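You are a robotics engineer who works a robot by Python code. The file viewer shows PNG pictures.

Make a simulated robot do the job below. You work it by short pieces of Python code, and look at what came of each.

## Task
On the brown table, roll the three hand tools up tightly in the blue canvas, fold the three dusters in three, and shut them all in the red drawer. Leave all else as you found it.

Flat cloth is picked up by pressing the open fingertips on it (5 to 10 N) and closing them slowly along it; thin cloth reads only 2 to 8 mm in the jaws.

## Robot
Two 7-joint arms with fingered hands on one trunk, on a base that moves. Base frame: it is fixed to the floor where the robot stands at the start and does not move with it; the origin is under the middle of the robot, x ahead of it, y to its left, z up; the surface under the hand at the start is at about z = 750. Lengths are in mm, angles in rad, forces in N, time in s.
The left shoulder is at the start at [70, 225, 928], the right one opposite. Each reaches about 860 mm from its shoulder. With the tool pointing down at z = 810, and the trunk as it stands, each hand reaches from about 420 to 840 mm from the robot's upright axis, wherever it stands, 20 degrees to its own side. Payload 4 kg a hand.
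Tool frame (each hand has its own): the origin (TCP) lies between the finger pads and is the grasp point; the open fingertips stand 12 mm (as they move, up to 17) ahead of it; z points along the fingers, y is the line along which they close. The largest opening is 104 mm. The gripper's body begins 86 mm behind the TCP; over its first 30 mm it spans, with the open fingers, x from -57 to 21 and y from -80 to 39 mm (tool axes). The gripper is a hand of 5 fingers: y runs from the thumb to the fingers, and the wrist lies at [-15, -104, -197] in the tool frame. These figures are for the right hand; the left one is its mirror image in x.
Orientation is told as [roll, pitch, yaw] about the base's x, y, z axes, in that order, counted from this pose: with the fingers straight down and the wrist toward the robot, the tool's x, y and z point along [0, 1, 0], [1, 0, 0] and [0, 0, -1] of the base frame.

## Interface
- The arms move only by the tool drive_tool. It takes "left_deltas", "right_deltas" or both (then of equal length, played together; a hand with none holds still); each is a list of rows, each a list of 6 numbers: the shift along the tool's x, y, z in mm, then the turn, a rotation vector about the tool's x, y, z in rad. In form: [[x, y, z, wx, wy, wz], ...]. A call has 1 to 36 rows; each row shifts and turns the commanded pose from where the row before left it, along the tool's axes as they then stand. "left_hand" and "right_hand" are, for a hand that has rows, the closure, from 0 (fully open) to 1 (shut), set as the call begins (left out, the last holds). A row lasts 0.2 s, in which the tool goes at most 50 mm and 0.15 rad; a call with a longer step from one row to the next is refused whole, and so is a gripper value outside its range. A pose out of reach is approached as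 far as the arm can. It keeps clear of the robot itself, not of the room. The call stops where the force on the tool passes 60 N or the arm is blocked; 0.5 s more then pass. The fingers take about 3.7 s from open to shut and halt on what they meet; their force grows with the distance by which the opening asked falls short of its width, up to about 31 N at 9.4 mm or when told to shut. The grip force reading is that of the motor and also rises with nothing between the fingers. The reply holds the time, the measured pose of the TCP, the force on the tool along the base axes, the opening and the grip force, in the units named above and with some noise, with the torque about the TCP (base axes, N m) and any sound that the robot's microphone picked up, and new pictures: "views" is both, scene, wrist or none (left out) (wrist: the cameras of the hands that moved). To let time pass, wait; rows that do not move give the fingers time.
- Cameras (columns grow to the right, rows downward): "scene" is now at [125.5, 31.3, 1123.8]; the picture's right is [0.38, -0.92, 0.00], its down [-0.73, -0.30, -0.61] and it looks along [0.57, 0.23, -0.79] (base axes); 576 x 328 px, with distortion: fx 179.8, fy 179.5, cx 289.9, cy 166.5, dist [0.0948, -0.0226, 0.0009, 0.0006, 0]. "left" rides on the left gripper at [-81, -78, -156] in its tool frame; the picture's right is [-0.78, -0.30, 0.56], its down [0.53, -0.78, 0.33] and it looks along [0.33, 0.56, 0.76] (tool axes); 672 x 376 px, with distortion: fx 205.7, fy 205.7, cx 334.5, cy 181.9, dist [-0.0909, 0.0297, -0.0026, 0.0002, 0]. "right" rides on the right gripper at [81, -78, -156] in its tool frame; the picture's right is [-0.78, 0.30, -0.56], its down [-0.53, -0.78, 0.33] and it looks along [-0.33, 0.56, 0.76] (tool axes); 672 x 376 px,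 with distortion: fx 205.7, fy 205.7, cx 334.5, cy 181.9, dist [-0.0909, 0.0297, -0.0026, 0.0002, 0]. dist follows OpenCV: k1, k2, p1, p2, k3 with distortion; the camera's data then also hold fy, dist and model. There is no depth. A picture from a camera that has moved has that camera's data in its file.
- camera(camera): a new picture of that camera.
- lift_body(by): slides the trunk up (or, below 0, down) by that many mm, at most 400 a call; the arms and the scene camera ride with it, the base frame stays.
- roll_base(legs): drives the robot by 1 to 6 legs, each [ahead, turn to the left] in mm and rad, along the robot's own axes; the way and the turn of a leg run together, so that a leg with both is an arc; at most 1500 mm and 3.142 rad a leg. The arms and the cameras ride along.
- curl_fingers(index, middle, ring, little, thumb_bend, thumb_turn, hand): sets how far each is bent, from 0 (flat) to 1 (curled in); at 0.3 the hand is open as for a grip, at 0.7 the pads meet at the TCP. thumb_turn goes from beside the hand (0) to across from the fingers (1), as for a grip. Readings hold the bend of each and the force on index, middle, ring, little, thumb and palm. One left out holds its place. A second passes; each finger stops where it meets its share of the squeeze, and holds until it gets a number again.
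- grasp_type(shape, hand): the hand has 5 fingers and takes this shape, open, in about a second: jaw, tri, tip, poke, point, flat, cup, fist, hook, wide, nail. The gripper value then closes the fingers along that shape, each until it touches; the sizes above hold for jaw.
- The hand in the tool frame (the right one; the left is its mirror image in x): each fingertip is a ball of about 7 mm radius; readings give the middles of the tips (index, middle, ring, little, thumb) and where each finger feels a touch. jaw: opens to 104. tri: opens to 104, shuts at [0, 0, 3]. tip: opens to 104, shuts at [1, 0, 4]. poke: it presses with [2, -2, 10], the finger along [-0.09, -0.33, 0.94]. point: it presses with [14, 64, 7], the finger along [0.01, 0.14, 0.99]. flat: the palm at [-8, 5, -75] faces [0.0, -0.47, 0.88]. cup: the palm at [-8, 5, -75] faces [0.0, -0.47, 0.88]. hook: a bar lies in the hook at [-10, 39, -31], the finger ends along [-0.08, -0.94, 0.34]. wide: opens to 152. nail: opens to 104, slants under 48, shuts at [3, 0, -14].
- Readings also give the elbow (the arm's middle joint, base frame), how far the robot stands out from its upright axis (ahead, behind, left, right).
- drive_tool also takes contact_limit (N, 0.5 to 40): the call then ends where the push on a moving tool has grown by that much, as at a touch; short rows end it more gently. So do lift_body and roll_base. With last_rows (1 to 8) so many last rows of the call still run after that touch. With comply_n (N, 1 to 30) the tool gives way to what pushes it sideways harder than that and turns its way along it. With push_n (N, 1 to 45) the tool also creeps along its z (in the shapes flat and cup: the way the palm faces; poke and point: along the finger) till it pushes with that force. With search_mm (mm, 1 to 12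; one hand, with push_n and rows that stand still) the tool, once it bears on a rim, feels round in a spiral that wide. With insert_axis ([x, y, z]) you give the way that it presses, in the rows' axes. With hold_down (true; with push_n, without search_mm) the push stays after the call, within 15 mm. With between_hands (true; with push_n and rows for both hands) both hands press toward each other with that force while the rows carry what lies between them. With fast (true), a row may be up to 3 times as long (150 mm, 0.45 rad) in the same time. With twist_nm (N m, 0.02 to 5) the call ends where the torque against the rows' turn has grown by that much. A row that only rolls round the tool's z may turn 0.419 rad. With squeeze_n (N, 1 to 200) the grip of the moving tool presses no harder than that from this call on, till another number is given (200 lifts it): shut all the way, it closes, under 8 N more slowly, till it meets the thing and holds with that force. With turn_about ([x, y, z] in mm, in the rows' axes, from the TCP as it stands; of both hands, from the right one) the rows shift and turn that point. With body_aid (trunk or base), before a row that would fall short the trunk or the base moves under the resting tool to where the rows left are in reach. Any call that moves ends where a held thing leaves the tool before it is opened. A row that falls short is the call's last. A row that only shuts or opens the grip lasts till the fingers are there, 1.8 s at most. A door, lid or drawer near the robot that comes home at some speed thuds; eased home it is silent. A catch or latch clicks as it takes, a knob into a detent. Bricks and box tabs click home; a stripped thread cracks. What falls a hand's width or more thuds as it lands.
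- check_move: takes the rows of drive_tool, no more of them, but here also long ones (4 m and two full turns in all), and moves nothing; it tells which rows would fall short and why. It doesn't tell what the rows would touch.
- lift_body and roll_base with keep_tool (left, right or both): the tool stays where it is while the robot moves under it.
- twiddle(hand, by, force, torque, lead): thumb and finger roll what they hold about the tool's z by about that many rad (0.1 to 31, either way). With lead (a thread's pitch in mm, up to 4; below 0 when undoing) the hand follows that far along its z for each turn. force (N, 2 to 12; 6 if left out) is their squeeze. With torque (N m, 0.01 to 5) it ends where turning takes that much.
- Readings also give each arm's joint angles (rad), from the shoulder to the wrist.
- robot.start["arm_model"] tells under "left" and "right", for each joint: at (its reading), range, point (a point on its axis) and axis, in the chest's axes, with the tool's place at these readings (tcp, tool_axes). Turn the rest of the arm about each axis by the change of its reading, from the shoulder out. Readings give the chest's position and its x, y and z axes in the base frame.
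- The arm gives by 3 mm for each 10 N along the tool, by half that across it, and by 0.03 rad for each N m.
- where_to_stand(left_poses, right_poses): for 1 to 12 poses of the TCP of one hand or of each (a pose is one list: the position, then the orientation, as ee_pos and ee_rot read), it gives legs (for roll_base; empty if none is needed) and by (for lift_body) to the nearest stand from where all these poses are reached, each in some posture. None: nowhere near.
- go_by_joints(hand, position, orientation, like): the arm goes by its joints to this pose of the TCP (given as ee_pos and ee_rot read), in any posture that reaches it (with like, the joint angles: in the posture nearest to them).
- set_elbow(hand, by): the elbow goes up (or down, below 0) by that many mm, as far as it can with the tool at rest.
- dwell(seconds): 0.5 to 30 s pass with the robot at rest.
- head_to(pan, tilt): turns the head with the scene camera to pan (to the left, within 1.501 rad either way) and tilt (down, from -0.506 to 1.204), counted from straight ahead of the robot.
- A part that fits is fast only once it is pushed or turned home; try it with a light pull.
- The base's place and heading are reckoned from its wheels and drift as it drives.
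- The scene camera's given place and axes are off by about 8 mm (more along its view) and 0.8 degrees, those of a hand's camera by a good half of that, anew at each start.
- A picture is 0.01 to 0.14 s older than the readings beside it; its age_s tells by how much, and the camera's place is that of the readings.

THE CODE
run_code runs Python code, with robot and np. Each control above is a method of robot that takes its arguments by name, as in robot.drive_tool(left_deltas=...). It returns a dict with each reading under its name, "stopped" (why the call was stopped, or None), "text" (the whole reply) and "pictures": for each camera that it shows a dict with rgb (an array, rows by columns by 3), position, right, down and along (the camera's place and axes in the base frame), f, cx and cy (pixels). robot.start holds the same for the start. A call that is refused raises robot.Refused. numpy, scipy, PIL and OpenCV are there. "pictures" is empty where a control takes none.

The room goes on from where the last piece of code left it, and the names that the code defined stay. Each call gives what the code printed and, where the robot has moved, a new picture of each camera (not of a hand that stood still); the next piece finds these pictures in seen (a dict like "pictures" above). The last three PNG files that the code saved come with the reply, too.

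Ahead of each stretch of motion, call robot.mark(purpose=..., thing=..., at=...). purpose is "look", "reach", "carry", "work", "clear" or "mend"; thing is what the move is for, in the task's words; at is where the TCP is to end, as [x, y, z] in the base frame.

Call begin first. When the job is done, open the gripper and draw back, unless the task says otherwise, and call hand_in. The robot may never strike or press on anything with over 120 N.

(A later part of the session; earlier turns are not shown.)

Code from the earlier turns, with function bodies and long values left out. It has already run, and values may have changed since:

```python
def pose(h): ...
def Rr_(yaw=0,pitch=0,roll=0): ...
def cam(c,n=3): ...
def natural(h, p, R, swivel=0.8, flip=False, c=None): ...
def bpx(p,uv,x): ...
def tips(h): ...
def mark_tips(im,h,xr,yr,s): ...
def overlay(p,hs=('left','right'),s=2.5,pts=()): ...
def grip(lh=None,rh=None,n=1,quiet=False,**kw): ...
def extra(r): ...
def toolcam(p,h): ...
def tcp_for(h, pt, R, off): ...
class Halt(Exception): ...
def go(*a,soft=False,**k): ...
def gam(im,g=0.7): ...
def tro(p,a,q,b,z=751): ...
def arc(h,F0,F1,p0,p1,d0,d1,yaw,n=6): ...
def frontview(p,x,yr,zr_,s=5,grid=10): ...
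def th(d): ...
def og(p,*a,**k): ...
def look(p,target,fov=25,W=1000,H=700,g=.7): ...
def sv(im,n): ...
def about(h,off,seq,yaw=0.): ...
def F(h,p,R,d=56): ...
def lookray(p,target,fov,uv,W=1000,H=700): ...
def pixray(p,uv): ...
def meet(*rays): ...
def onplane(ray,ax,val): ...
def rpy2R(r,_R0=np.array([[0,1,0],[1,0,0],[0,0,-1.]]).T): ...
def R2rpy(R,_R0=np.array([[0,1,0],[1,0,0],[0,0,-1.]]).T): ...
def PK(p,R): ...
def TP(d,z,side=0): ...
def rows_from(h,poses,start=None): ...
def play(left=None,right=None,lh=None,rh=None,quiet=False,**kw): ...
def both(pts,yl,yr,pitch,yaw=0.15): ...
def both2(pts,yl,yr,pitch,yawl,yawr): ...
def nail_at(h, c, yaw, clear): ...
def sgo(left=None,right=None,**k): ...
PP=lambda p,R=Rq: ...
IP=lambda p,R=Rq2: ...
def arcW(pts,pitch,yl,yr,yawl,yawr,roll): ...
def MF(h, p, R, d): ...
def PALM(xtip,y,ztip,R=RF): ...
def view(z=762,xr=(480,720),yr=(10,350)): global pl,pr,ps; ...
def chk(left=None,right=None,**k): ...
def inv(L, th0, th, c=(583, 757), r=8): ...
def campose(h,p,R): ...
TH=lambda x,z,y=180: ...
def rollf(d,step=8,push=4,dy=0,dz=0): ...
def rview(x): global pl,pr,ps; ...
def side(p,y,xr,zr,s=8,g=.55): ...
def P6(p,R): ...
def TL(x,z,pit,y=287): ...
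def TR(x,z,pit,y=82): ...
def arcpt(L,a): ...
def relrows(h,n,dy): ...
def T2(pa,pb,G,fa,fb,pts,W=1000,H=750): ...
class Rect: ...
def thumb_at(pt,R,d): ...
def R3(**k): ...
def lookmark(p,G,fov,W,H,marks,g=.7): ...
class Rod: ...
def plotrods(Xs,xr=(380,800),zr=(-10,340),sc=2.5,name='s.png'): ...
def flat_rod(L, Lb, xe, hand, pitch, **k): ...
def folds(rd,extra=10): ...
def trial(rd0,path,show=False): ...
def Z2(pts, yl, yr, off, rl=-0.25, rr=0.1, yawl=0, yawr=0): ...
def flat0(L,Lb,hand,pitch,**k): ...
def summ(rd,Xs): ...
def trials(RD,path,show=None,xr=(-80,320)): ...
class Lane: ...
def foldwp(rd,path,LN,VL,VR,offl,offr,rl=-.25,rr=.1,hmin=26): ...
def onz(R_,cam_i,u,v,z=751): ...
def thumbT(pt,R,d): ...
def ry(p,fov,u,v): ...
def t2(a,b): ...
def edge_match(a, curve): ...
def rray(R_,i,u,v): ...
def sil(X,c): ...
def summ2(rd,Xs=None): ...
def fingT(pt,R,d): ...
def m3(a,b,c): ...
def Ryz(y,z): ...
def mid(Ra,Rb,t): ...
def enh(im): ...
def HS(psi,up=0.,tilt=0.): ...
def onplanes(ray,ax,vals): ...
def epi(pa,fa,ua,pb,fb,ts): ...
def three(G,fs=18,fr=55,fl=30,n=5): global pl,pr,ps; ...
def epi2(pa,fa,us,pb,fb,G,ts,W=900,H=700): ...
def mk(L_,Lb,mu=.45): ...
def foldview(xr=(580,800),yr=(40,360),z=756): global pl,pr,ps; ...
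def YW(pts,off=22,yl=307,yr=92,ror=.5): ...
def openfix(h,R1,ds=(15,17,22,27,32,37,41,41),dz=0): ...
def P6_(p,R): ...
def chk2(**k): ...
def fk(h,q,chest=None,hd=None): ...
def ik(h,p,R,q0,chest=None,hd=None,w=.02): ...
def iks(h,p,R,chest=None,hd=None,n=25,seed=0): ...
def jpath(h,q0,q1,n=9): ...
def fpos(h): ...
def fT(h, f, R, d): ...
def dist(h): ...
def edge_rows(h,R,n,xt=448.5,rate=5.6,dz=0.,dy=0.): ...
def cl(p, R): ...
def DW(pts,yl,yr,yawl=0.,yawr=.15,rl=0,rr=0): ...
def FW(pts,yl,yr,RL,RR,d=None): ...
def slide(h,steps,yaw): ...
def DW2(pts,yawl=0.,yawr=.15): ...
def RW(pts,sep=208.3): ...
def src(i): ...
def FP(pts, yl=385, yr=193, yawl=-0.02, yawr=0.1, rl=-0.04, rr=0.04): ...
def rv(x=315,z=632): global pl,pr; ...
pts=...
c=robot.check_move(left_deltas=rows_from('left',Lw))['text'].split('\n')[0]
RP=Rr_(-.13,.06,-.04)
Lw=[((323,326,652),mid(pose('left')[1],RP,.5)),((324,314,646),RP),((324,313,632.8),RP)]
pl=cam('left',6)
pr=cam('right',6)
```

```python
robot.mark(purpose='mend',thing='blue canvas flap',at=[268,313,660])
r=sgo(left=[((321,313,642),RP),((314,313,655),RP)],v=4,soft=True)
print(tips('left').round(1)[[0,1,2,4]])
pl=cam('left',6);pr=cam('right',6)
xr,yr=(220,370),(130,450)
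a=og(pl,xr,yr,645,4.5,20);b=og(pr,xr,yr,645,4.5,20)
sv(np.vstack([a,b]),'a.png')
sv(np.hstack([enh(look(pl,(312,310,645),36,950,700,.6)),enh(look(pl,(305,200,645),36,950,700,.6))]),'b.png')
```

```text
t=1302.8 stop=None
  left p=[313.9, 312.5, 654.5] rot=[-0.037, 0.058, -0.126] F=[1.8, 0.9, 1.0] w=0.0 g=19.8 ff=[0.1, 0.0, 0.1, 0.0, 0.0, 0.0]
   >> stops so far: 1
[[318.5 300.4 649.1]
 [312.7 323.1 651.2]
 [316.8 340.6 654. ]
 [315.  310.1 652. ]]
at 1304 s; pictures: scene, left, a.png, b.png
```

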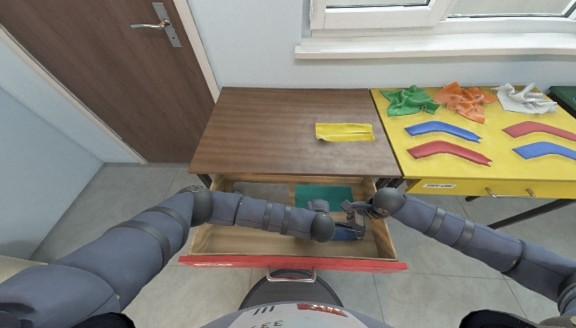

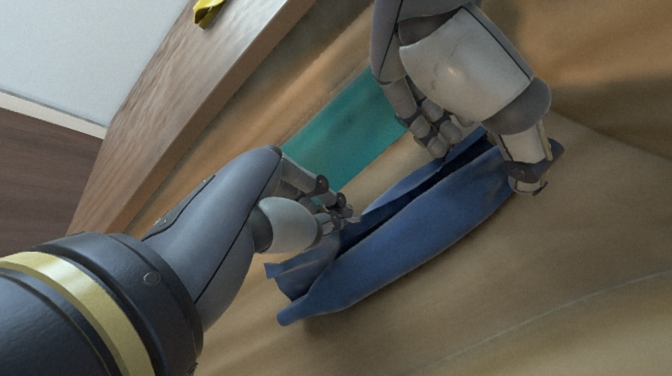

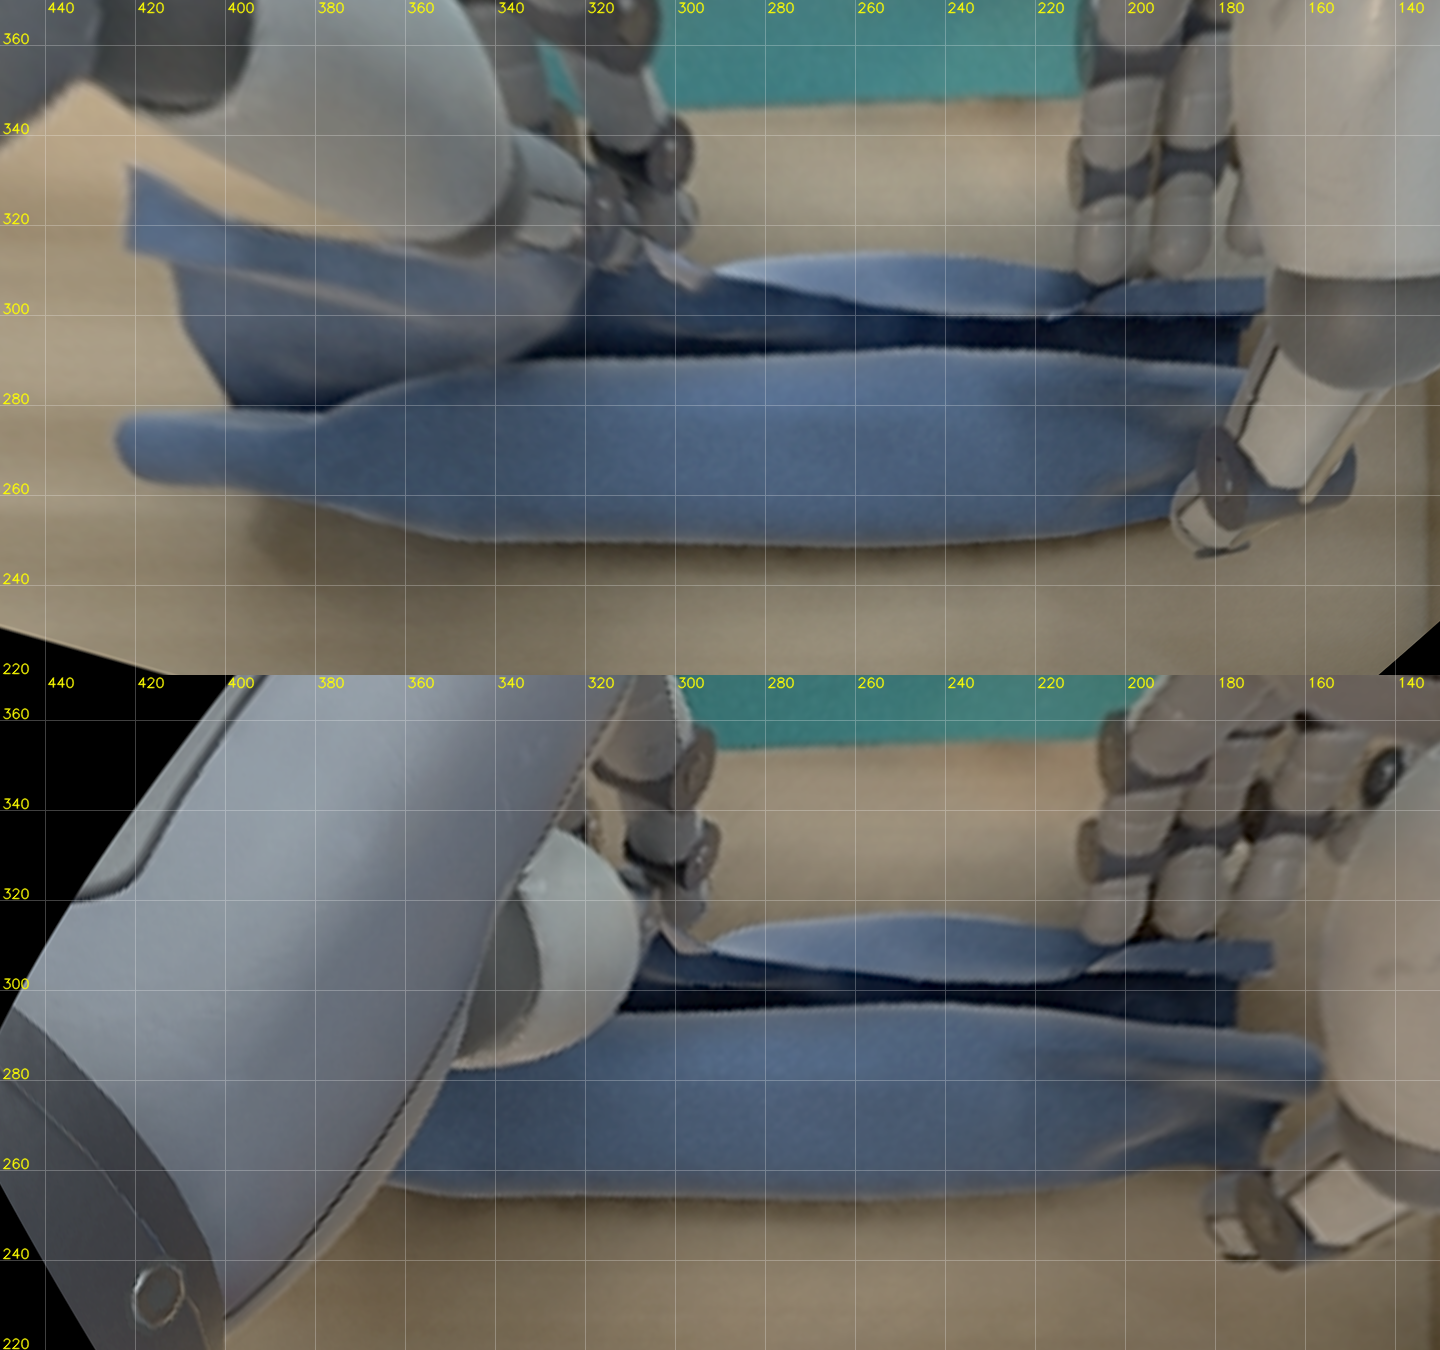

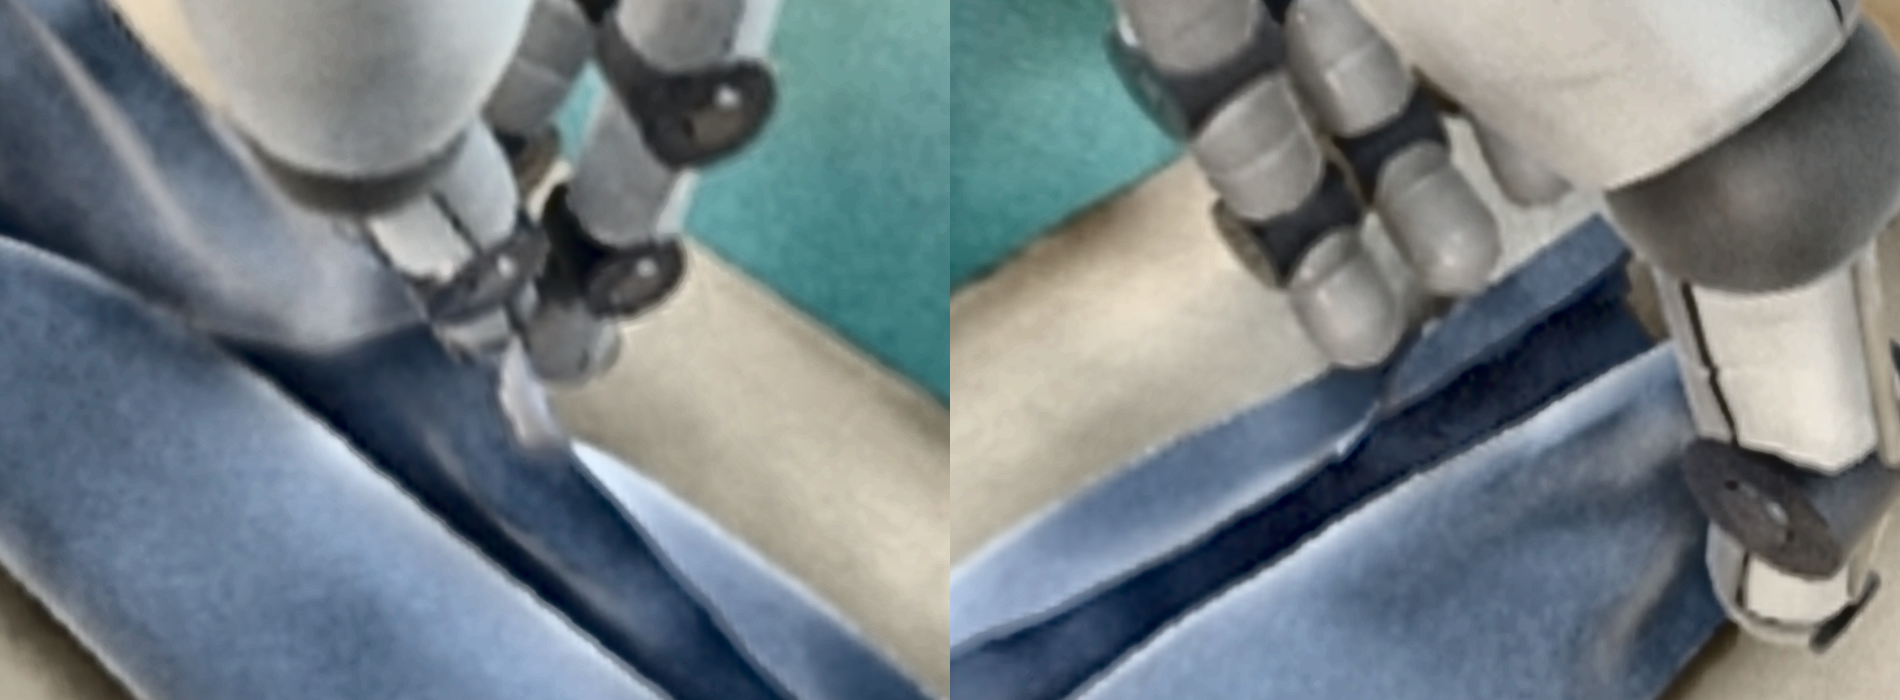

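```python
def RF_(pts,y=194,yaw=.10): return [(fT('right',(x,y,z),Rr_(yaw,p,.04),d),Rr_(yaw,p,.04)) for x,z,p,d in pts]
Lw=[(np.array(p,float),RP) for p in [(312.5,313,657.5),(311,313,660),(309,313,662.5),(306.5,313,665),(304,313,667),(301,313,668.5),(298,313,669.5),(295,313,670)]]
Rw=RF_([(321,638,.49,72),(325,636,.49,72),(327,633,.49,72),(327,629,.49,72),(325,627,.49,72),(321,627,.49,72),(317,627.5,.49,72),(313,629,.49,72)])
c=robot.check_move(left_deltas=rows_from('left',Lw),right_deltas=rows_from('right',Rw))['text'].split('\n')[0];print(c)
if 'every row' in c:
    r=play(left=Lw,right=Rw)
    print(tips('left').round(1)[[0,1,2,4]],tips('right').round(1)[[0,1,2,4]])
    pl=cam('left',6);pr=cam('right',6)
    a=og(pl,xr,yr,650,4.5,20);b=og(pr,xr,yr,650,4.5,20)
    sv(np.vstack([a,b]),'a.png')
    sv(np.hstack([enh(look(pl,(295,330,655),46,950,700,.6)),enh(look(pl,(298,210,645),40,950,700,.6))]),'b.png')
```

```text
every row is in reach
t=1305.8 stop=None
  left p=[294.8, 312.7, 670.4] rot=[-0.037, 0.059, -0.126] F=[2.0, 1.0, -0.8] w=0.0 g=19.7 ff=[0.0, 0.0, 0.0, 0.0, 0.1, 0.0]
  right p=[282.5, 193.0, 649.6] rot=[0.04, 0.489, 0.096] F=[-1.9, -0.4, -1.6] w=57.0 g=0.1 ff=[0.0, 0.0, 0.0, 0.0, 0.0, 0.0]
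   >> stops so far: 1
[[299.4 300.6 664.9]
 [293.6 323.3 667.1]
 [297.7 340.8 669.9]
 [295.9 310.3 667.9]] [[312.6 202.  630.2]
 [313.4 185.3 628.4]
 [316.5 168.  632.1]
 [247.9 189.7 664.3]]
at 1306 s; pictures: scene, right, left, a.png, b.png
```

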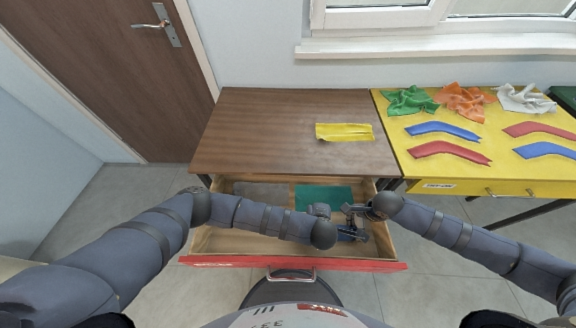

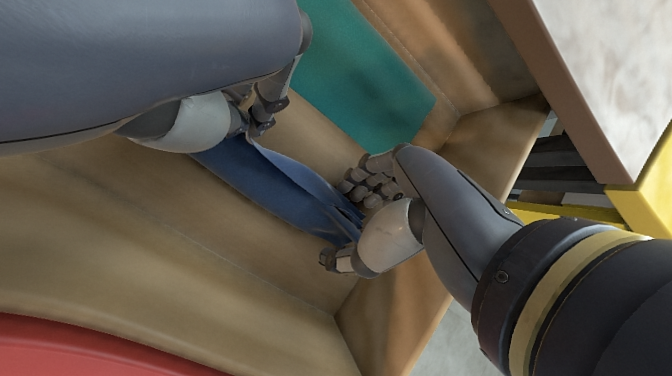

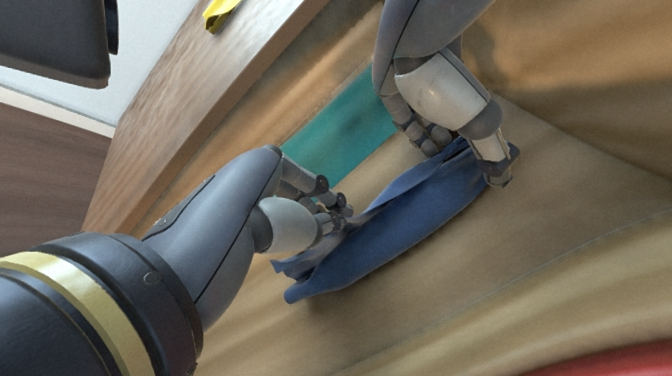

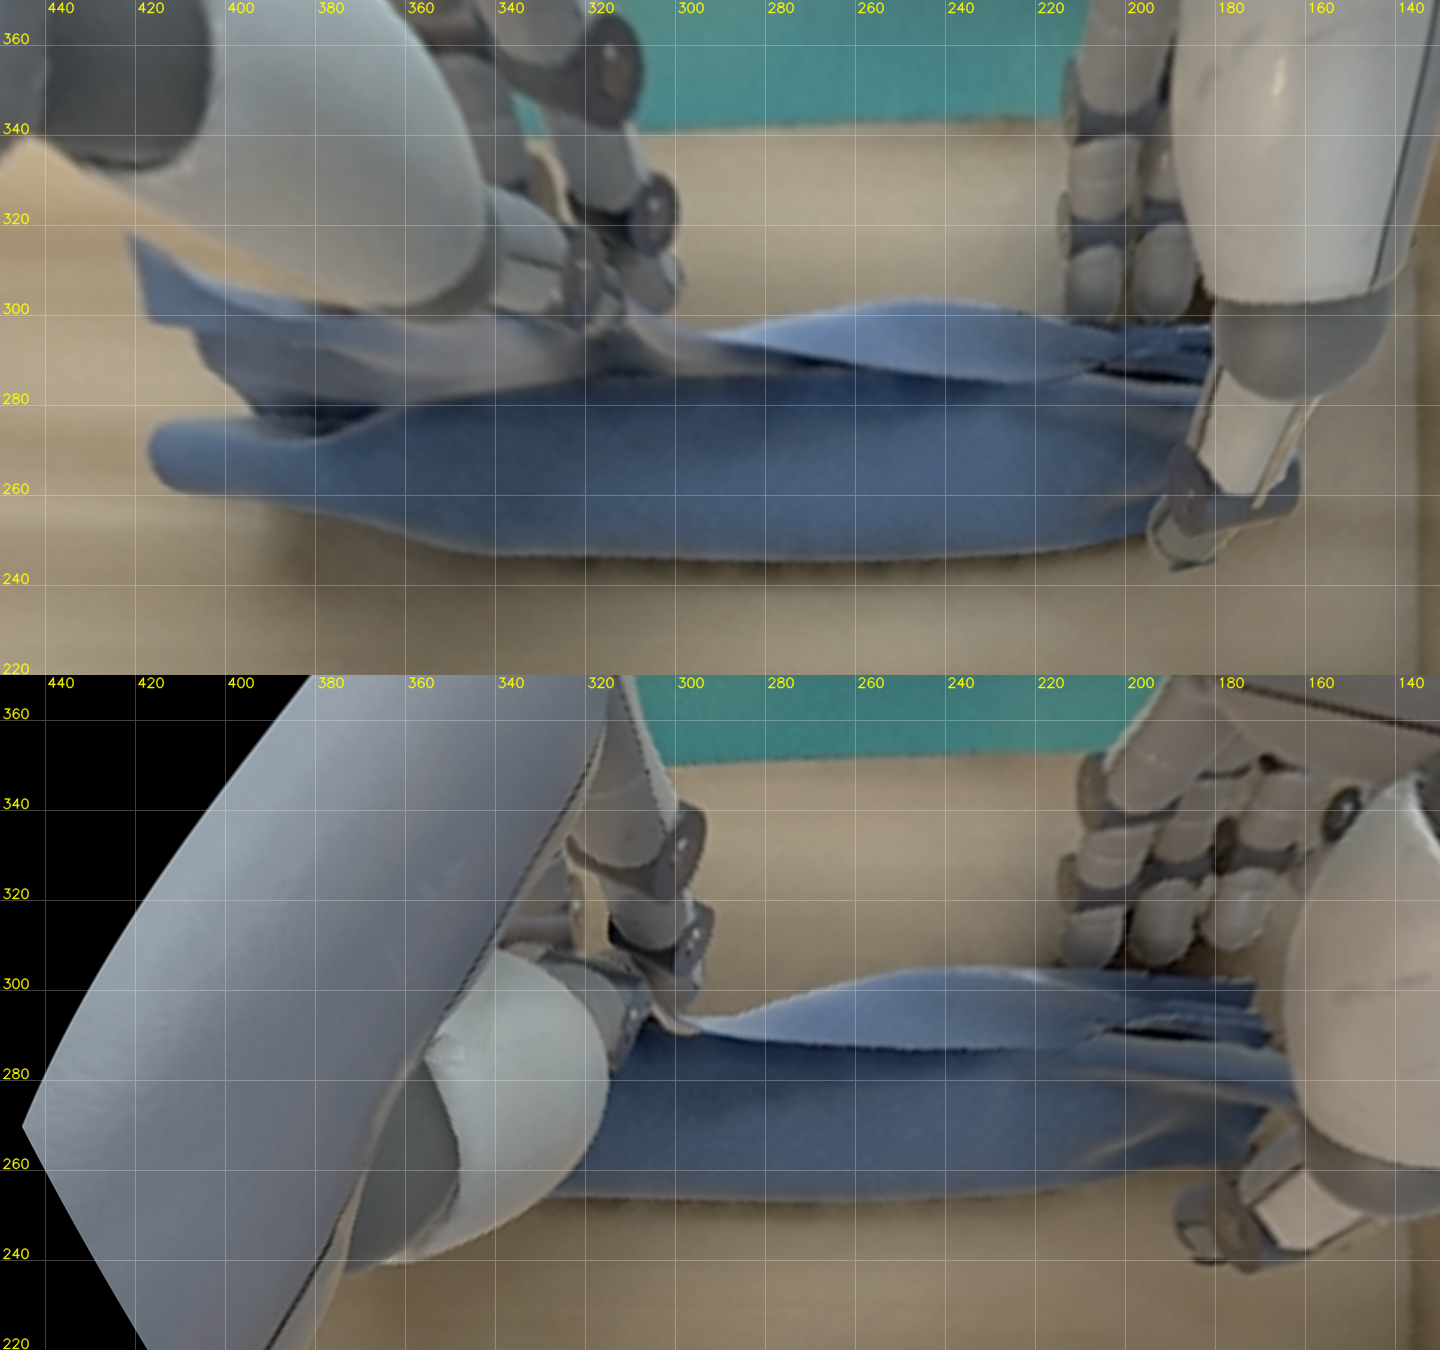

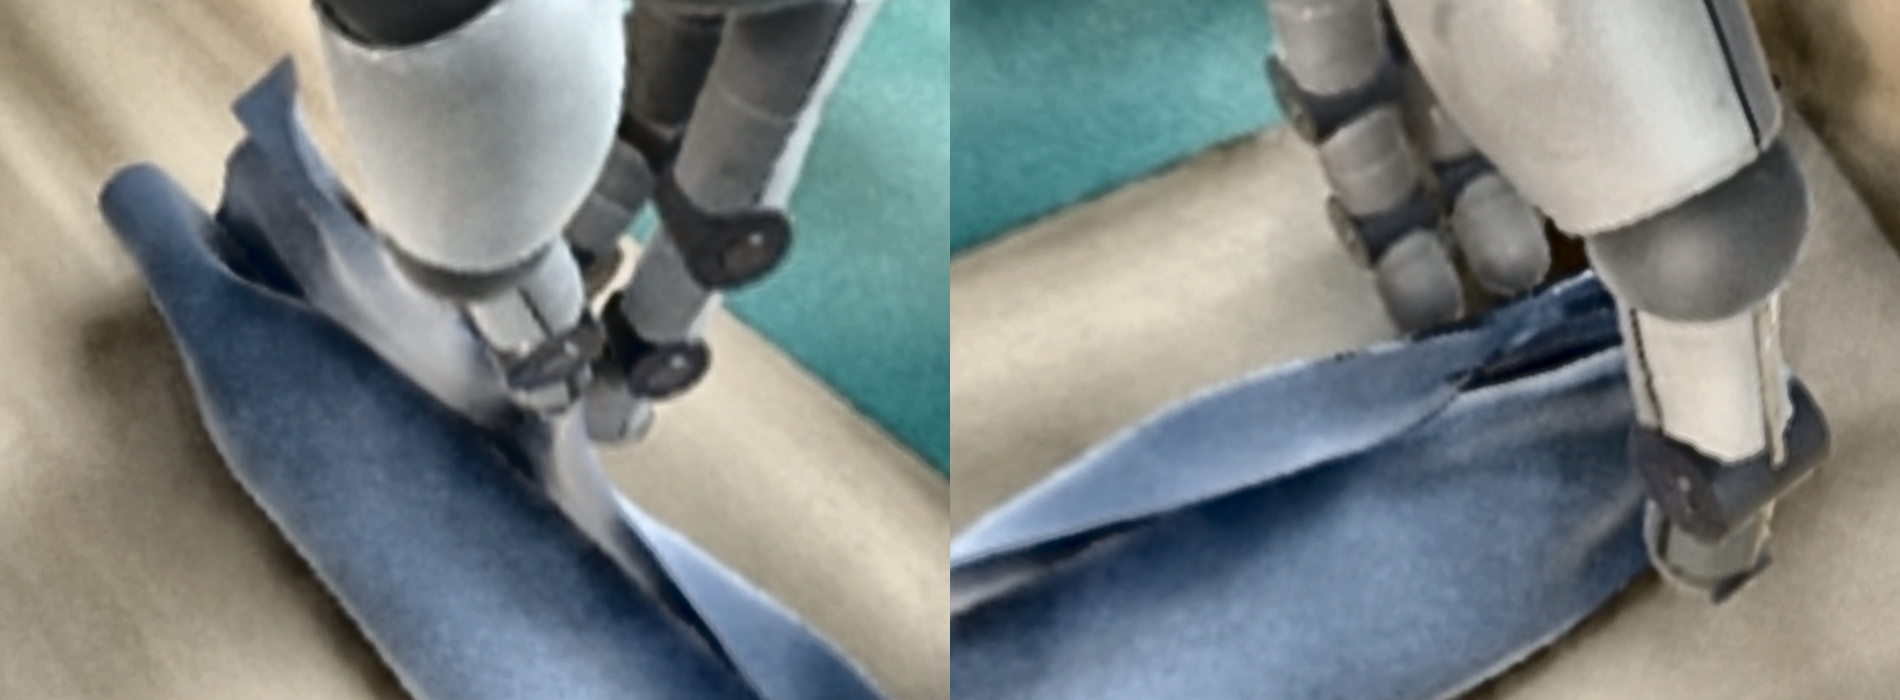

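```python
RP2=Rr_(-.10,.07,-.04)
Lw=[(np.array(p,float),mid(RP,RP2,(i+1)/7)) for i,p in enumerate([(291,313,670),(287,313,669.5),(283,313,668.5),(279,313,667),(276,313,665.5),(273,313,664),(270,313,663)])]
Rw=RF_([(312,630,.49,72),(311,632,.49,72),(310,634.5,.49,72),(309,637,.49,72),(307.5,640,.49,72),(306,643,.49,72),(305,646,.49,72)])
c=robot.check_move(left_deltas=rows_from('left',Lw),right_deltas=rows_from('right',Rw))['text'].split('\n')[0];print(c)
if 'every row' in c:
    r=play(left=Lw,right=Rw)
    print(tips('left').round(1)[[0,1,2,4]],tips('right').round(1)[[0,1,2,4]])
    pl=cam('left',6);pr=cam('right',6)
    a=og(pl,xr,yr,648,4.5,20);b=og(pr,xr,yr,648,4.5,20)
    sv(np.vstack([a,b]),'a.png')
    sv(np.hstack([enh(look(pl,(278,335,652),50,950,700,.6)),enh(look(pr,(290,215,648),40,950,700,.6))]),'b.png')
```

```text
every row is in reach
t=1307.6 stop=None
  left p=[269.8, 313.0, 663.5] rot=[-0.047, 0.075, -0.108] F=[1.5, 0.4, -1.8] w=0.0 g=20.0 ff=[0.1, 0.0, 0.1, 0.1, 0.0, 0.0]
  right p=[275.6, 193.9, 666.4] rot=[0.04, 0.49, 0.105] F=[-1.8, -1.1, -1.9] w=57.0 g=0.1 ff=[0.1, 0.0, 0.0, 0.1, 0.0, 0.0]
   >> stops so far: 1
[[274.5 301.  658.1]
 [268.4 323.6 660.1]
 [272.2 341.1 662.7]
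 [270.9 310.6 661. ]] [[305.6 203.2 647. ]
 [306.6 186.5 645.1]
 [309.8 169.3 648.8]
 [241.1 190.3 681.2]]
at 1308 s; pictures: scene, right, left, a.png, b.png
```

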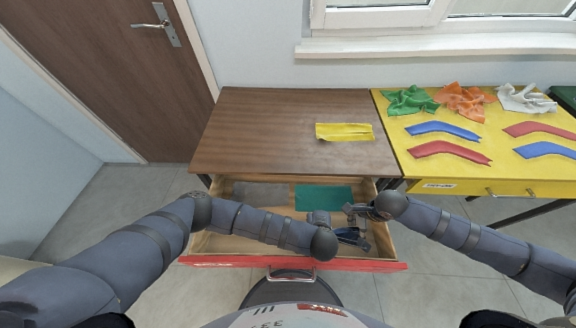

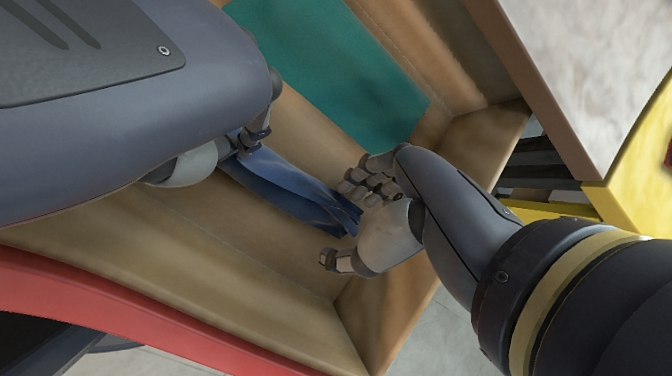

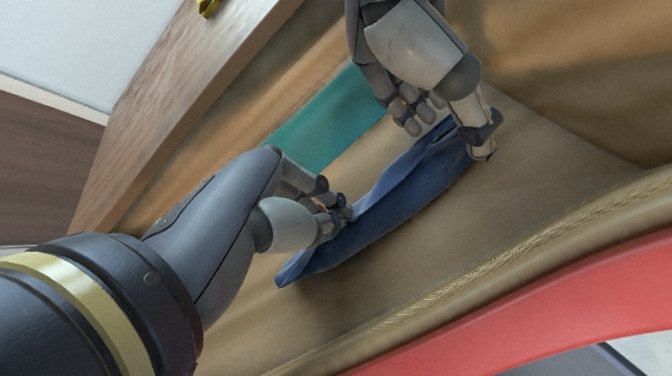

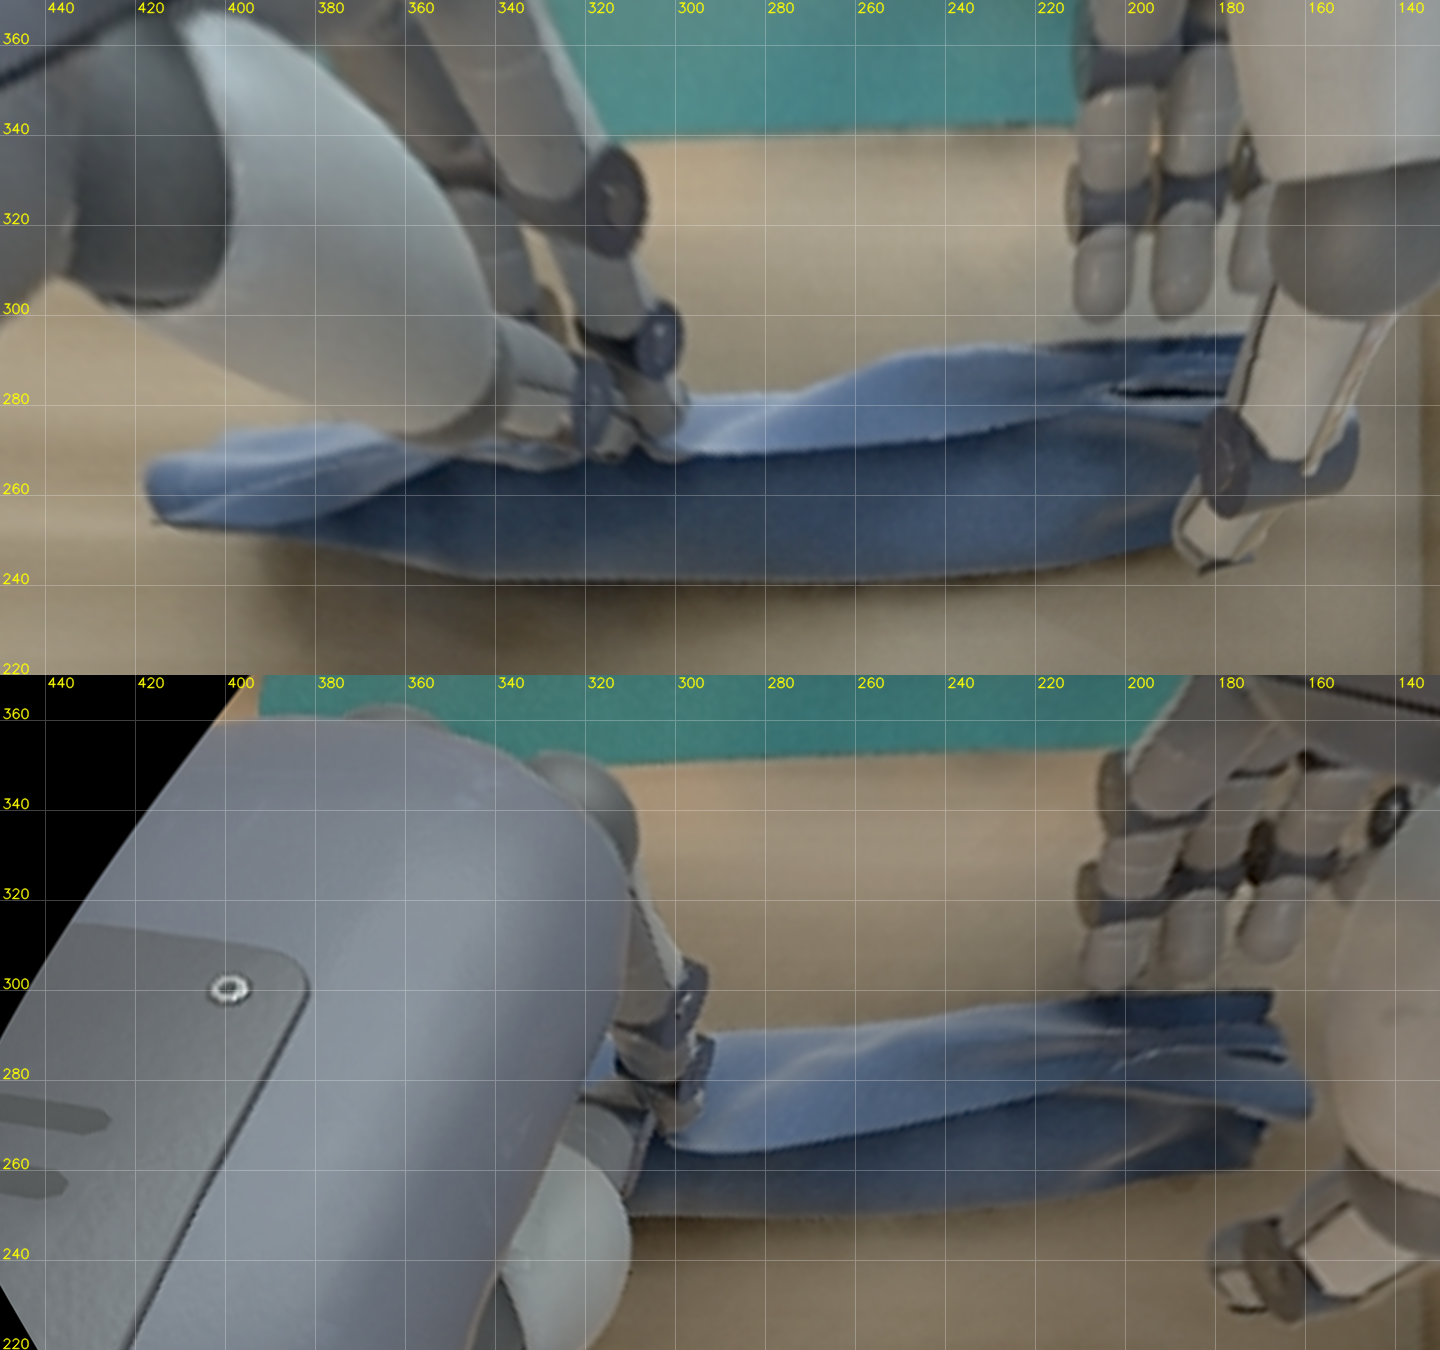

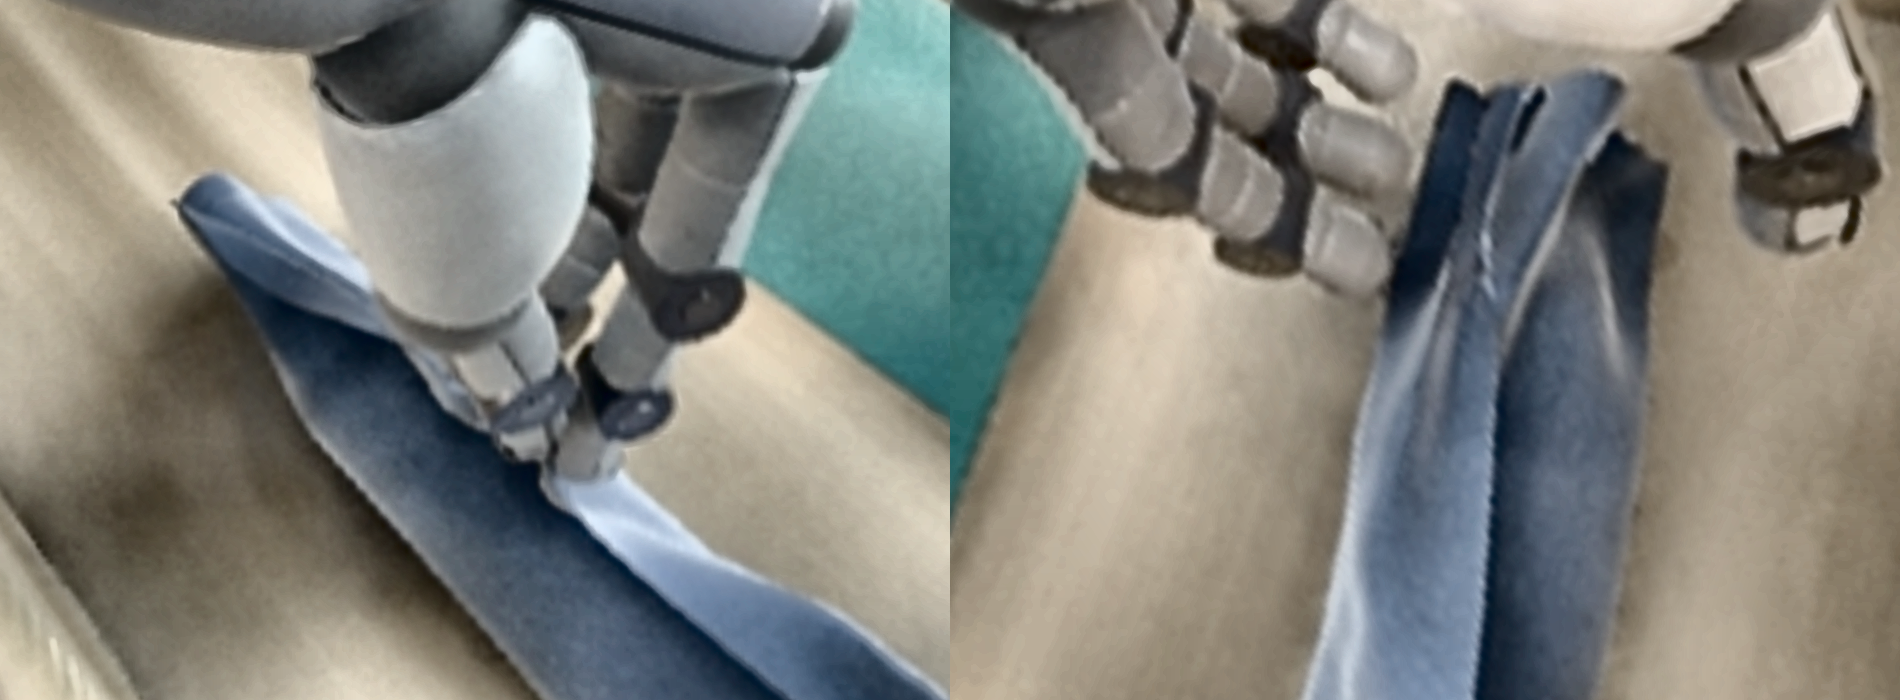

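```python
RP3=Rr_(-.08,.13,-.04)
Lw=[(np.array(p,float),mid(RP2,RP3,(i+1)/7)) for i,p in enumerate([(268,313,663),(266,313,662.5),(264,313,662),(262,313,661.5),(260.5,313,661),(259,313,660.5),(258,313,660)])]
Rw=RF_([(301,648,.49,67),(297,651,.5,61),(293,654,.51,56),(289,657,.52,50),(285,659.5,.53,50),(280,661,.54,50),(274,661.5,.55,50)],y=192)
print(cl(*Lw[-1]),cl(*Rw[-1]))
c=robot.check_move(left_deltas=rows_from('left',Lw),right_deltas=rows_from('right',Rw))['text'].split('\n')[0];print(c)
if 'every row' in c:
    r=play(left=Lw,right=Rw,rh=.66)
    print(tips('left').round(1)[[0,1,2,4]],tips('right').round(1)[[0,1,2,4]])
    pl=cam('left',6);pr=cam('right',6)
    xr=(200,350)
    a=og(pl,xr,yr,645,4.5,20);b=og(pr,xr,yr,645,4.5,20)
    sv(np.vstack([a,b]),'a.png')
    sv(np.hstack([enh(look(pl,(268,335,648),50,950,700,.6)),enh(look(pr,(275,215,648),40,950,700,.6))]),'b.png')
```

```text
[20, 50, 89, 71] [70, 102, 140, 123]
every row is in reach
t=1309.9 stop=None
  left p=[258.7, 312.9, 659.6] rot=[-0.037, 0.126, -0.075] F=[1.0, 1.1, -1.9] w=0.0 g=19.9 ff=[0.0, 0.0, 0.0, 0.1, 0.0, 0.1]
  right p=[254.3, 192.8, 678.9] rot=[0.038, 0.555, 0.103] F=[-2.0, -2.3, -1.6] w=32.5 g=0.1 ff=[0.0, 0.0, 0.1, 0.1, 0.0, 0.1]
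   >> stops so far: 1
[[263.4 300.3 654.3]
 [256.8 323.5 656.4]
 [260.2 341.1 659.1]
 [259.7 310.5 657. ]] [[272.7 201.  663.2]
 [274.2 184.2 661.9]
 [278.4 166.7 665. ]
 [231.6 190.8 689.6]]
at 1310 s; pictures: scene, right, left, a.png, b.png
```

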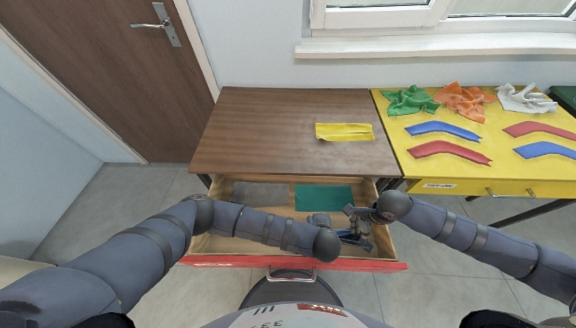

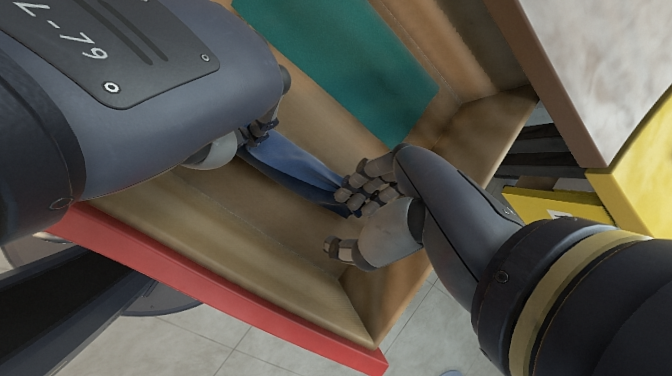

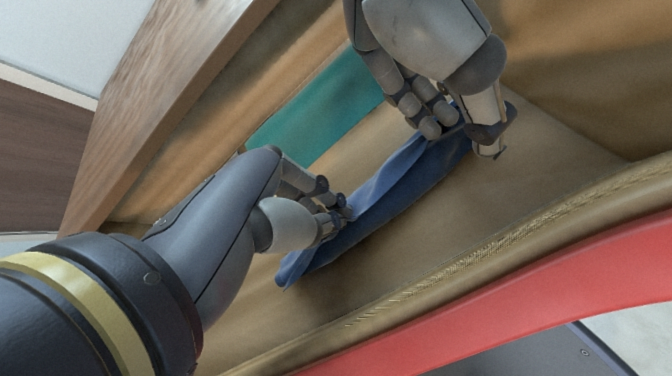

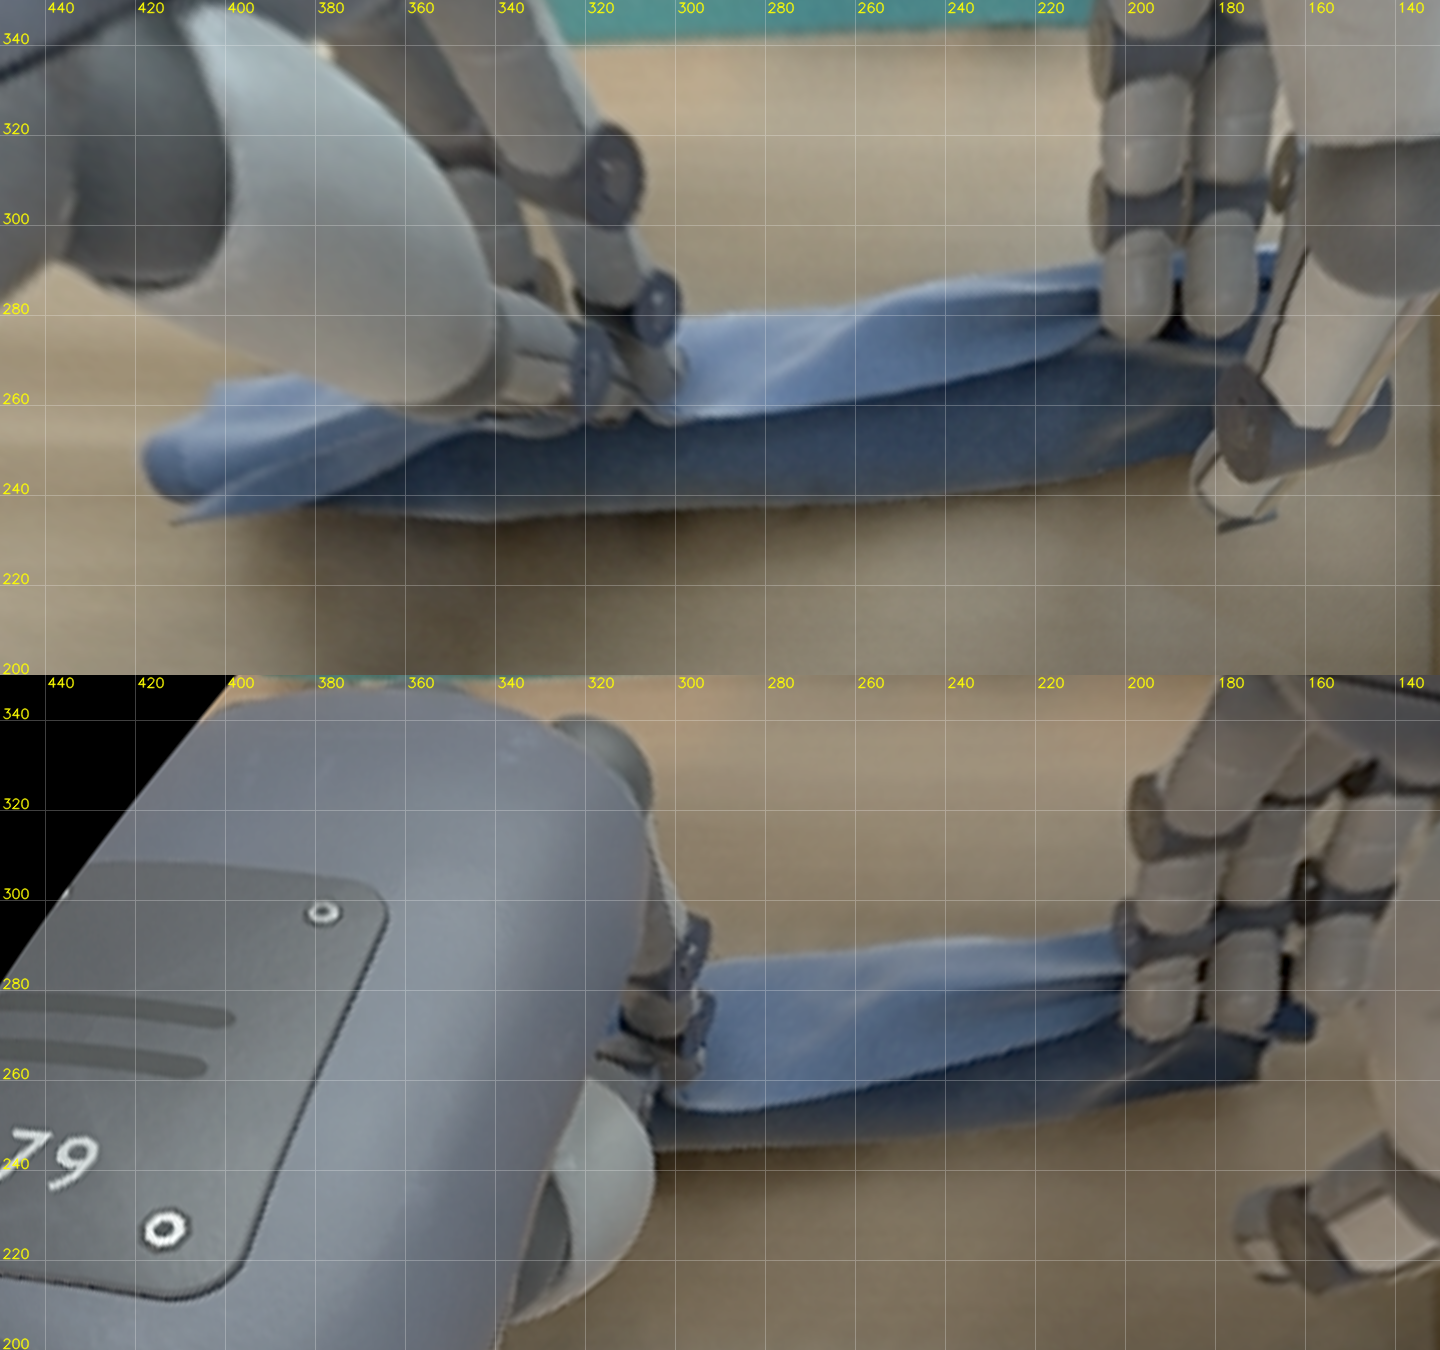

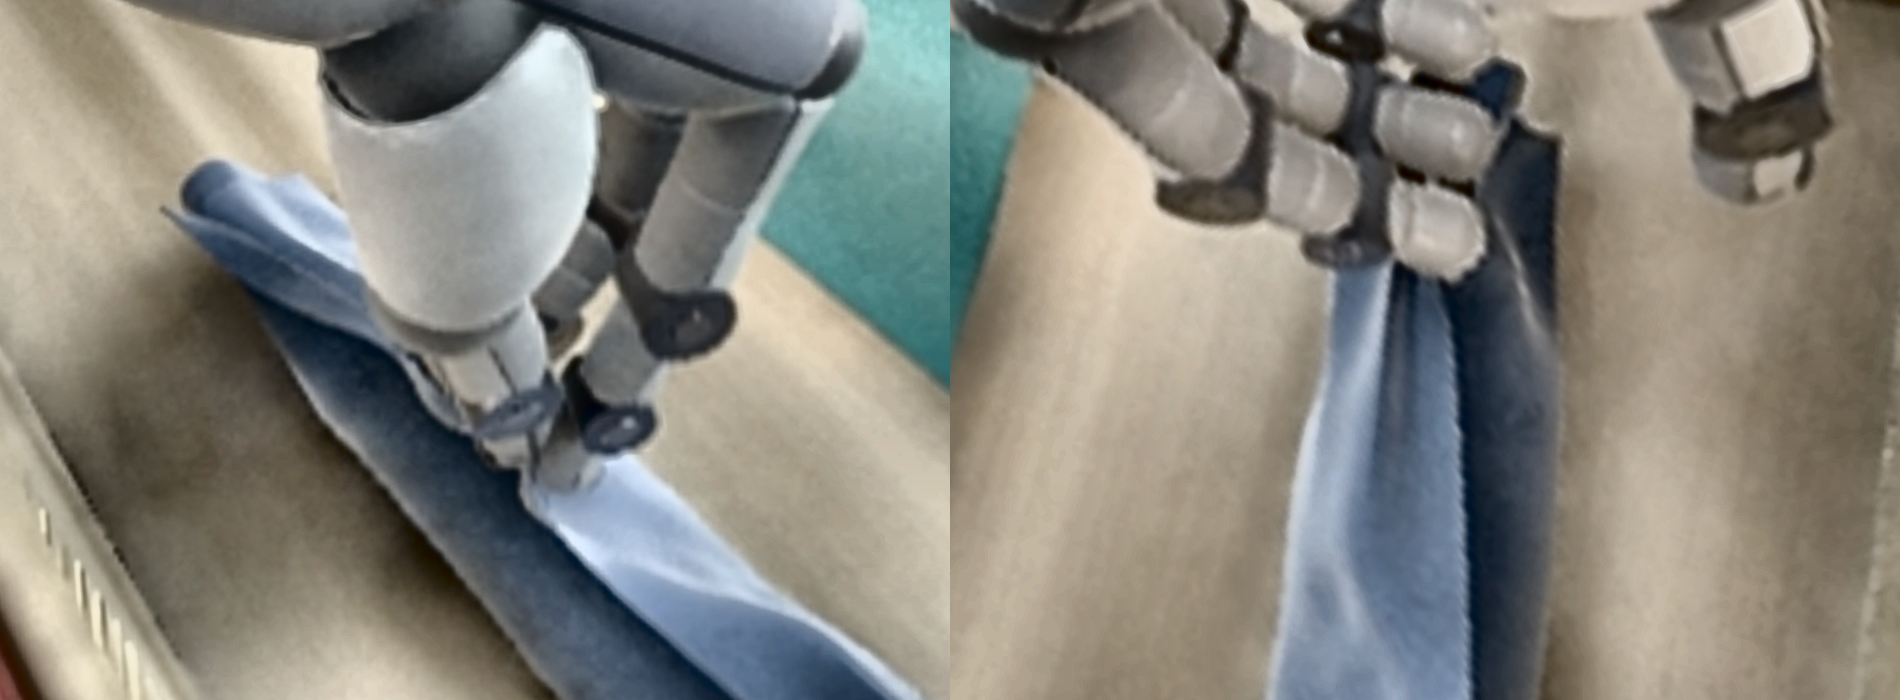

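```python
RP4=Rr_(-.05,.18,-.04)
Lw=[(np.array(p,float),mid(RP3,RP4,(i+1)/4)) for i,p in enumerate([(257,313,659.2),(255.5,313,658.8),(254,313,658.5),(253,313,658.3)])]
Rw=RF_([(271,661,.56,48),(268,660,.57,48),(265,659,.58,48),(262,658,.58,48)],y=192)
print(cl(*Lw[-1]),cl(*Rw[-1]),cl((243,313,660),RP4))
c=robot.check_move(left_deltas=rows_from('left',Lw),right_deltas=rows_from('right',Rw))['text'].split('\n')[0];print(c)
if 'every row' in c:
    r=play(left=Lw,right=Rw)
    print(tips('left').round(1)[[0,1,2,4]],tips('right').round(1)[[0,1,2,4]])
    pl=cam('left',6);pr=cam('right',6)
    a=og(pl,xr,yr,645,4.5,20);b=og(pr,xr,yr,645,4.5,20)
    sv(np.vstack([a,b]),'a.png')
```

```text
[21, 52, 91, 72] [63, 96, 134, 117] [17, 53, 92, 73]
every row is in reach
t=1311.1 stop=None
  left p=[252.3, 313.1, 658.1] rot=[-0.044, 0.183, -0.054] F=[2.1, -0.3, 0.2] w=0.0 g=20.2 ff=[0.0, 0.0, 0.1, 0.1, 0.0, 0.1]
  right p=[244.2, 191.9, 674.2] rot=[0.042, 0.58, 0.098] F=[-1.1, -1.5, 0.6] w=32.5 g=0.0 ff=[0.0, 0.0, 0.0, 0.0, 0.0, 0.0]
   >> stops so far: 1
[[257.  300.6 652.6]
 [249.9 324.3 656. ]
 [253.1 341.3 657.5]
 [253.8 310.8 655.5]] [[262.2 199.9 658.1]
 [263.6 183.1 656.7]
 [267.7 165.7 659.7]
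 [221.8 190.  685.5]]
at 1312 s; pictures: scene, right, left, a.png
```

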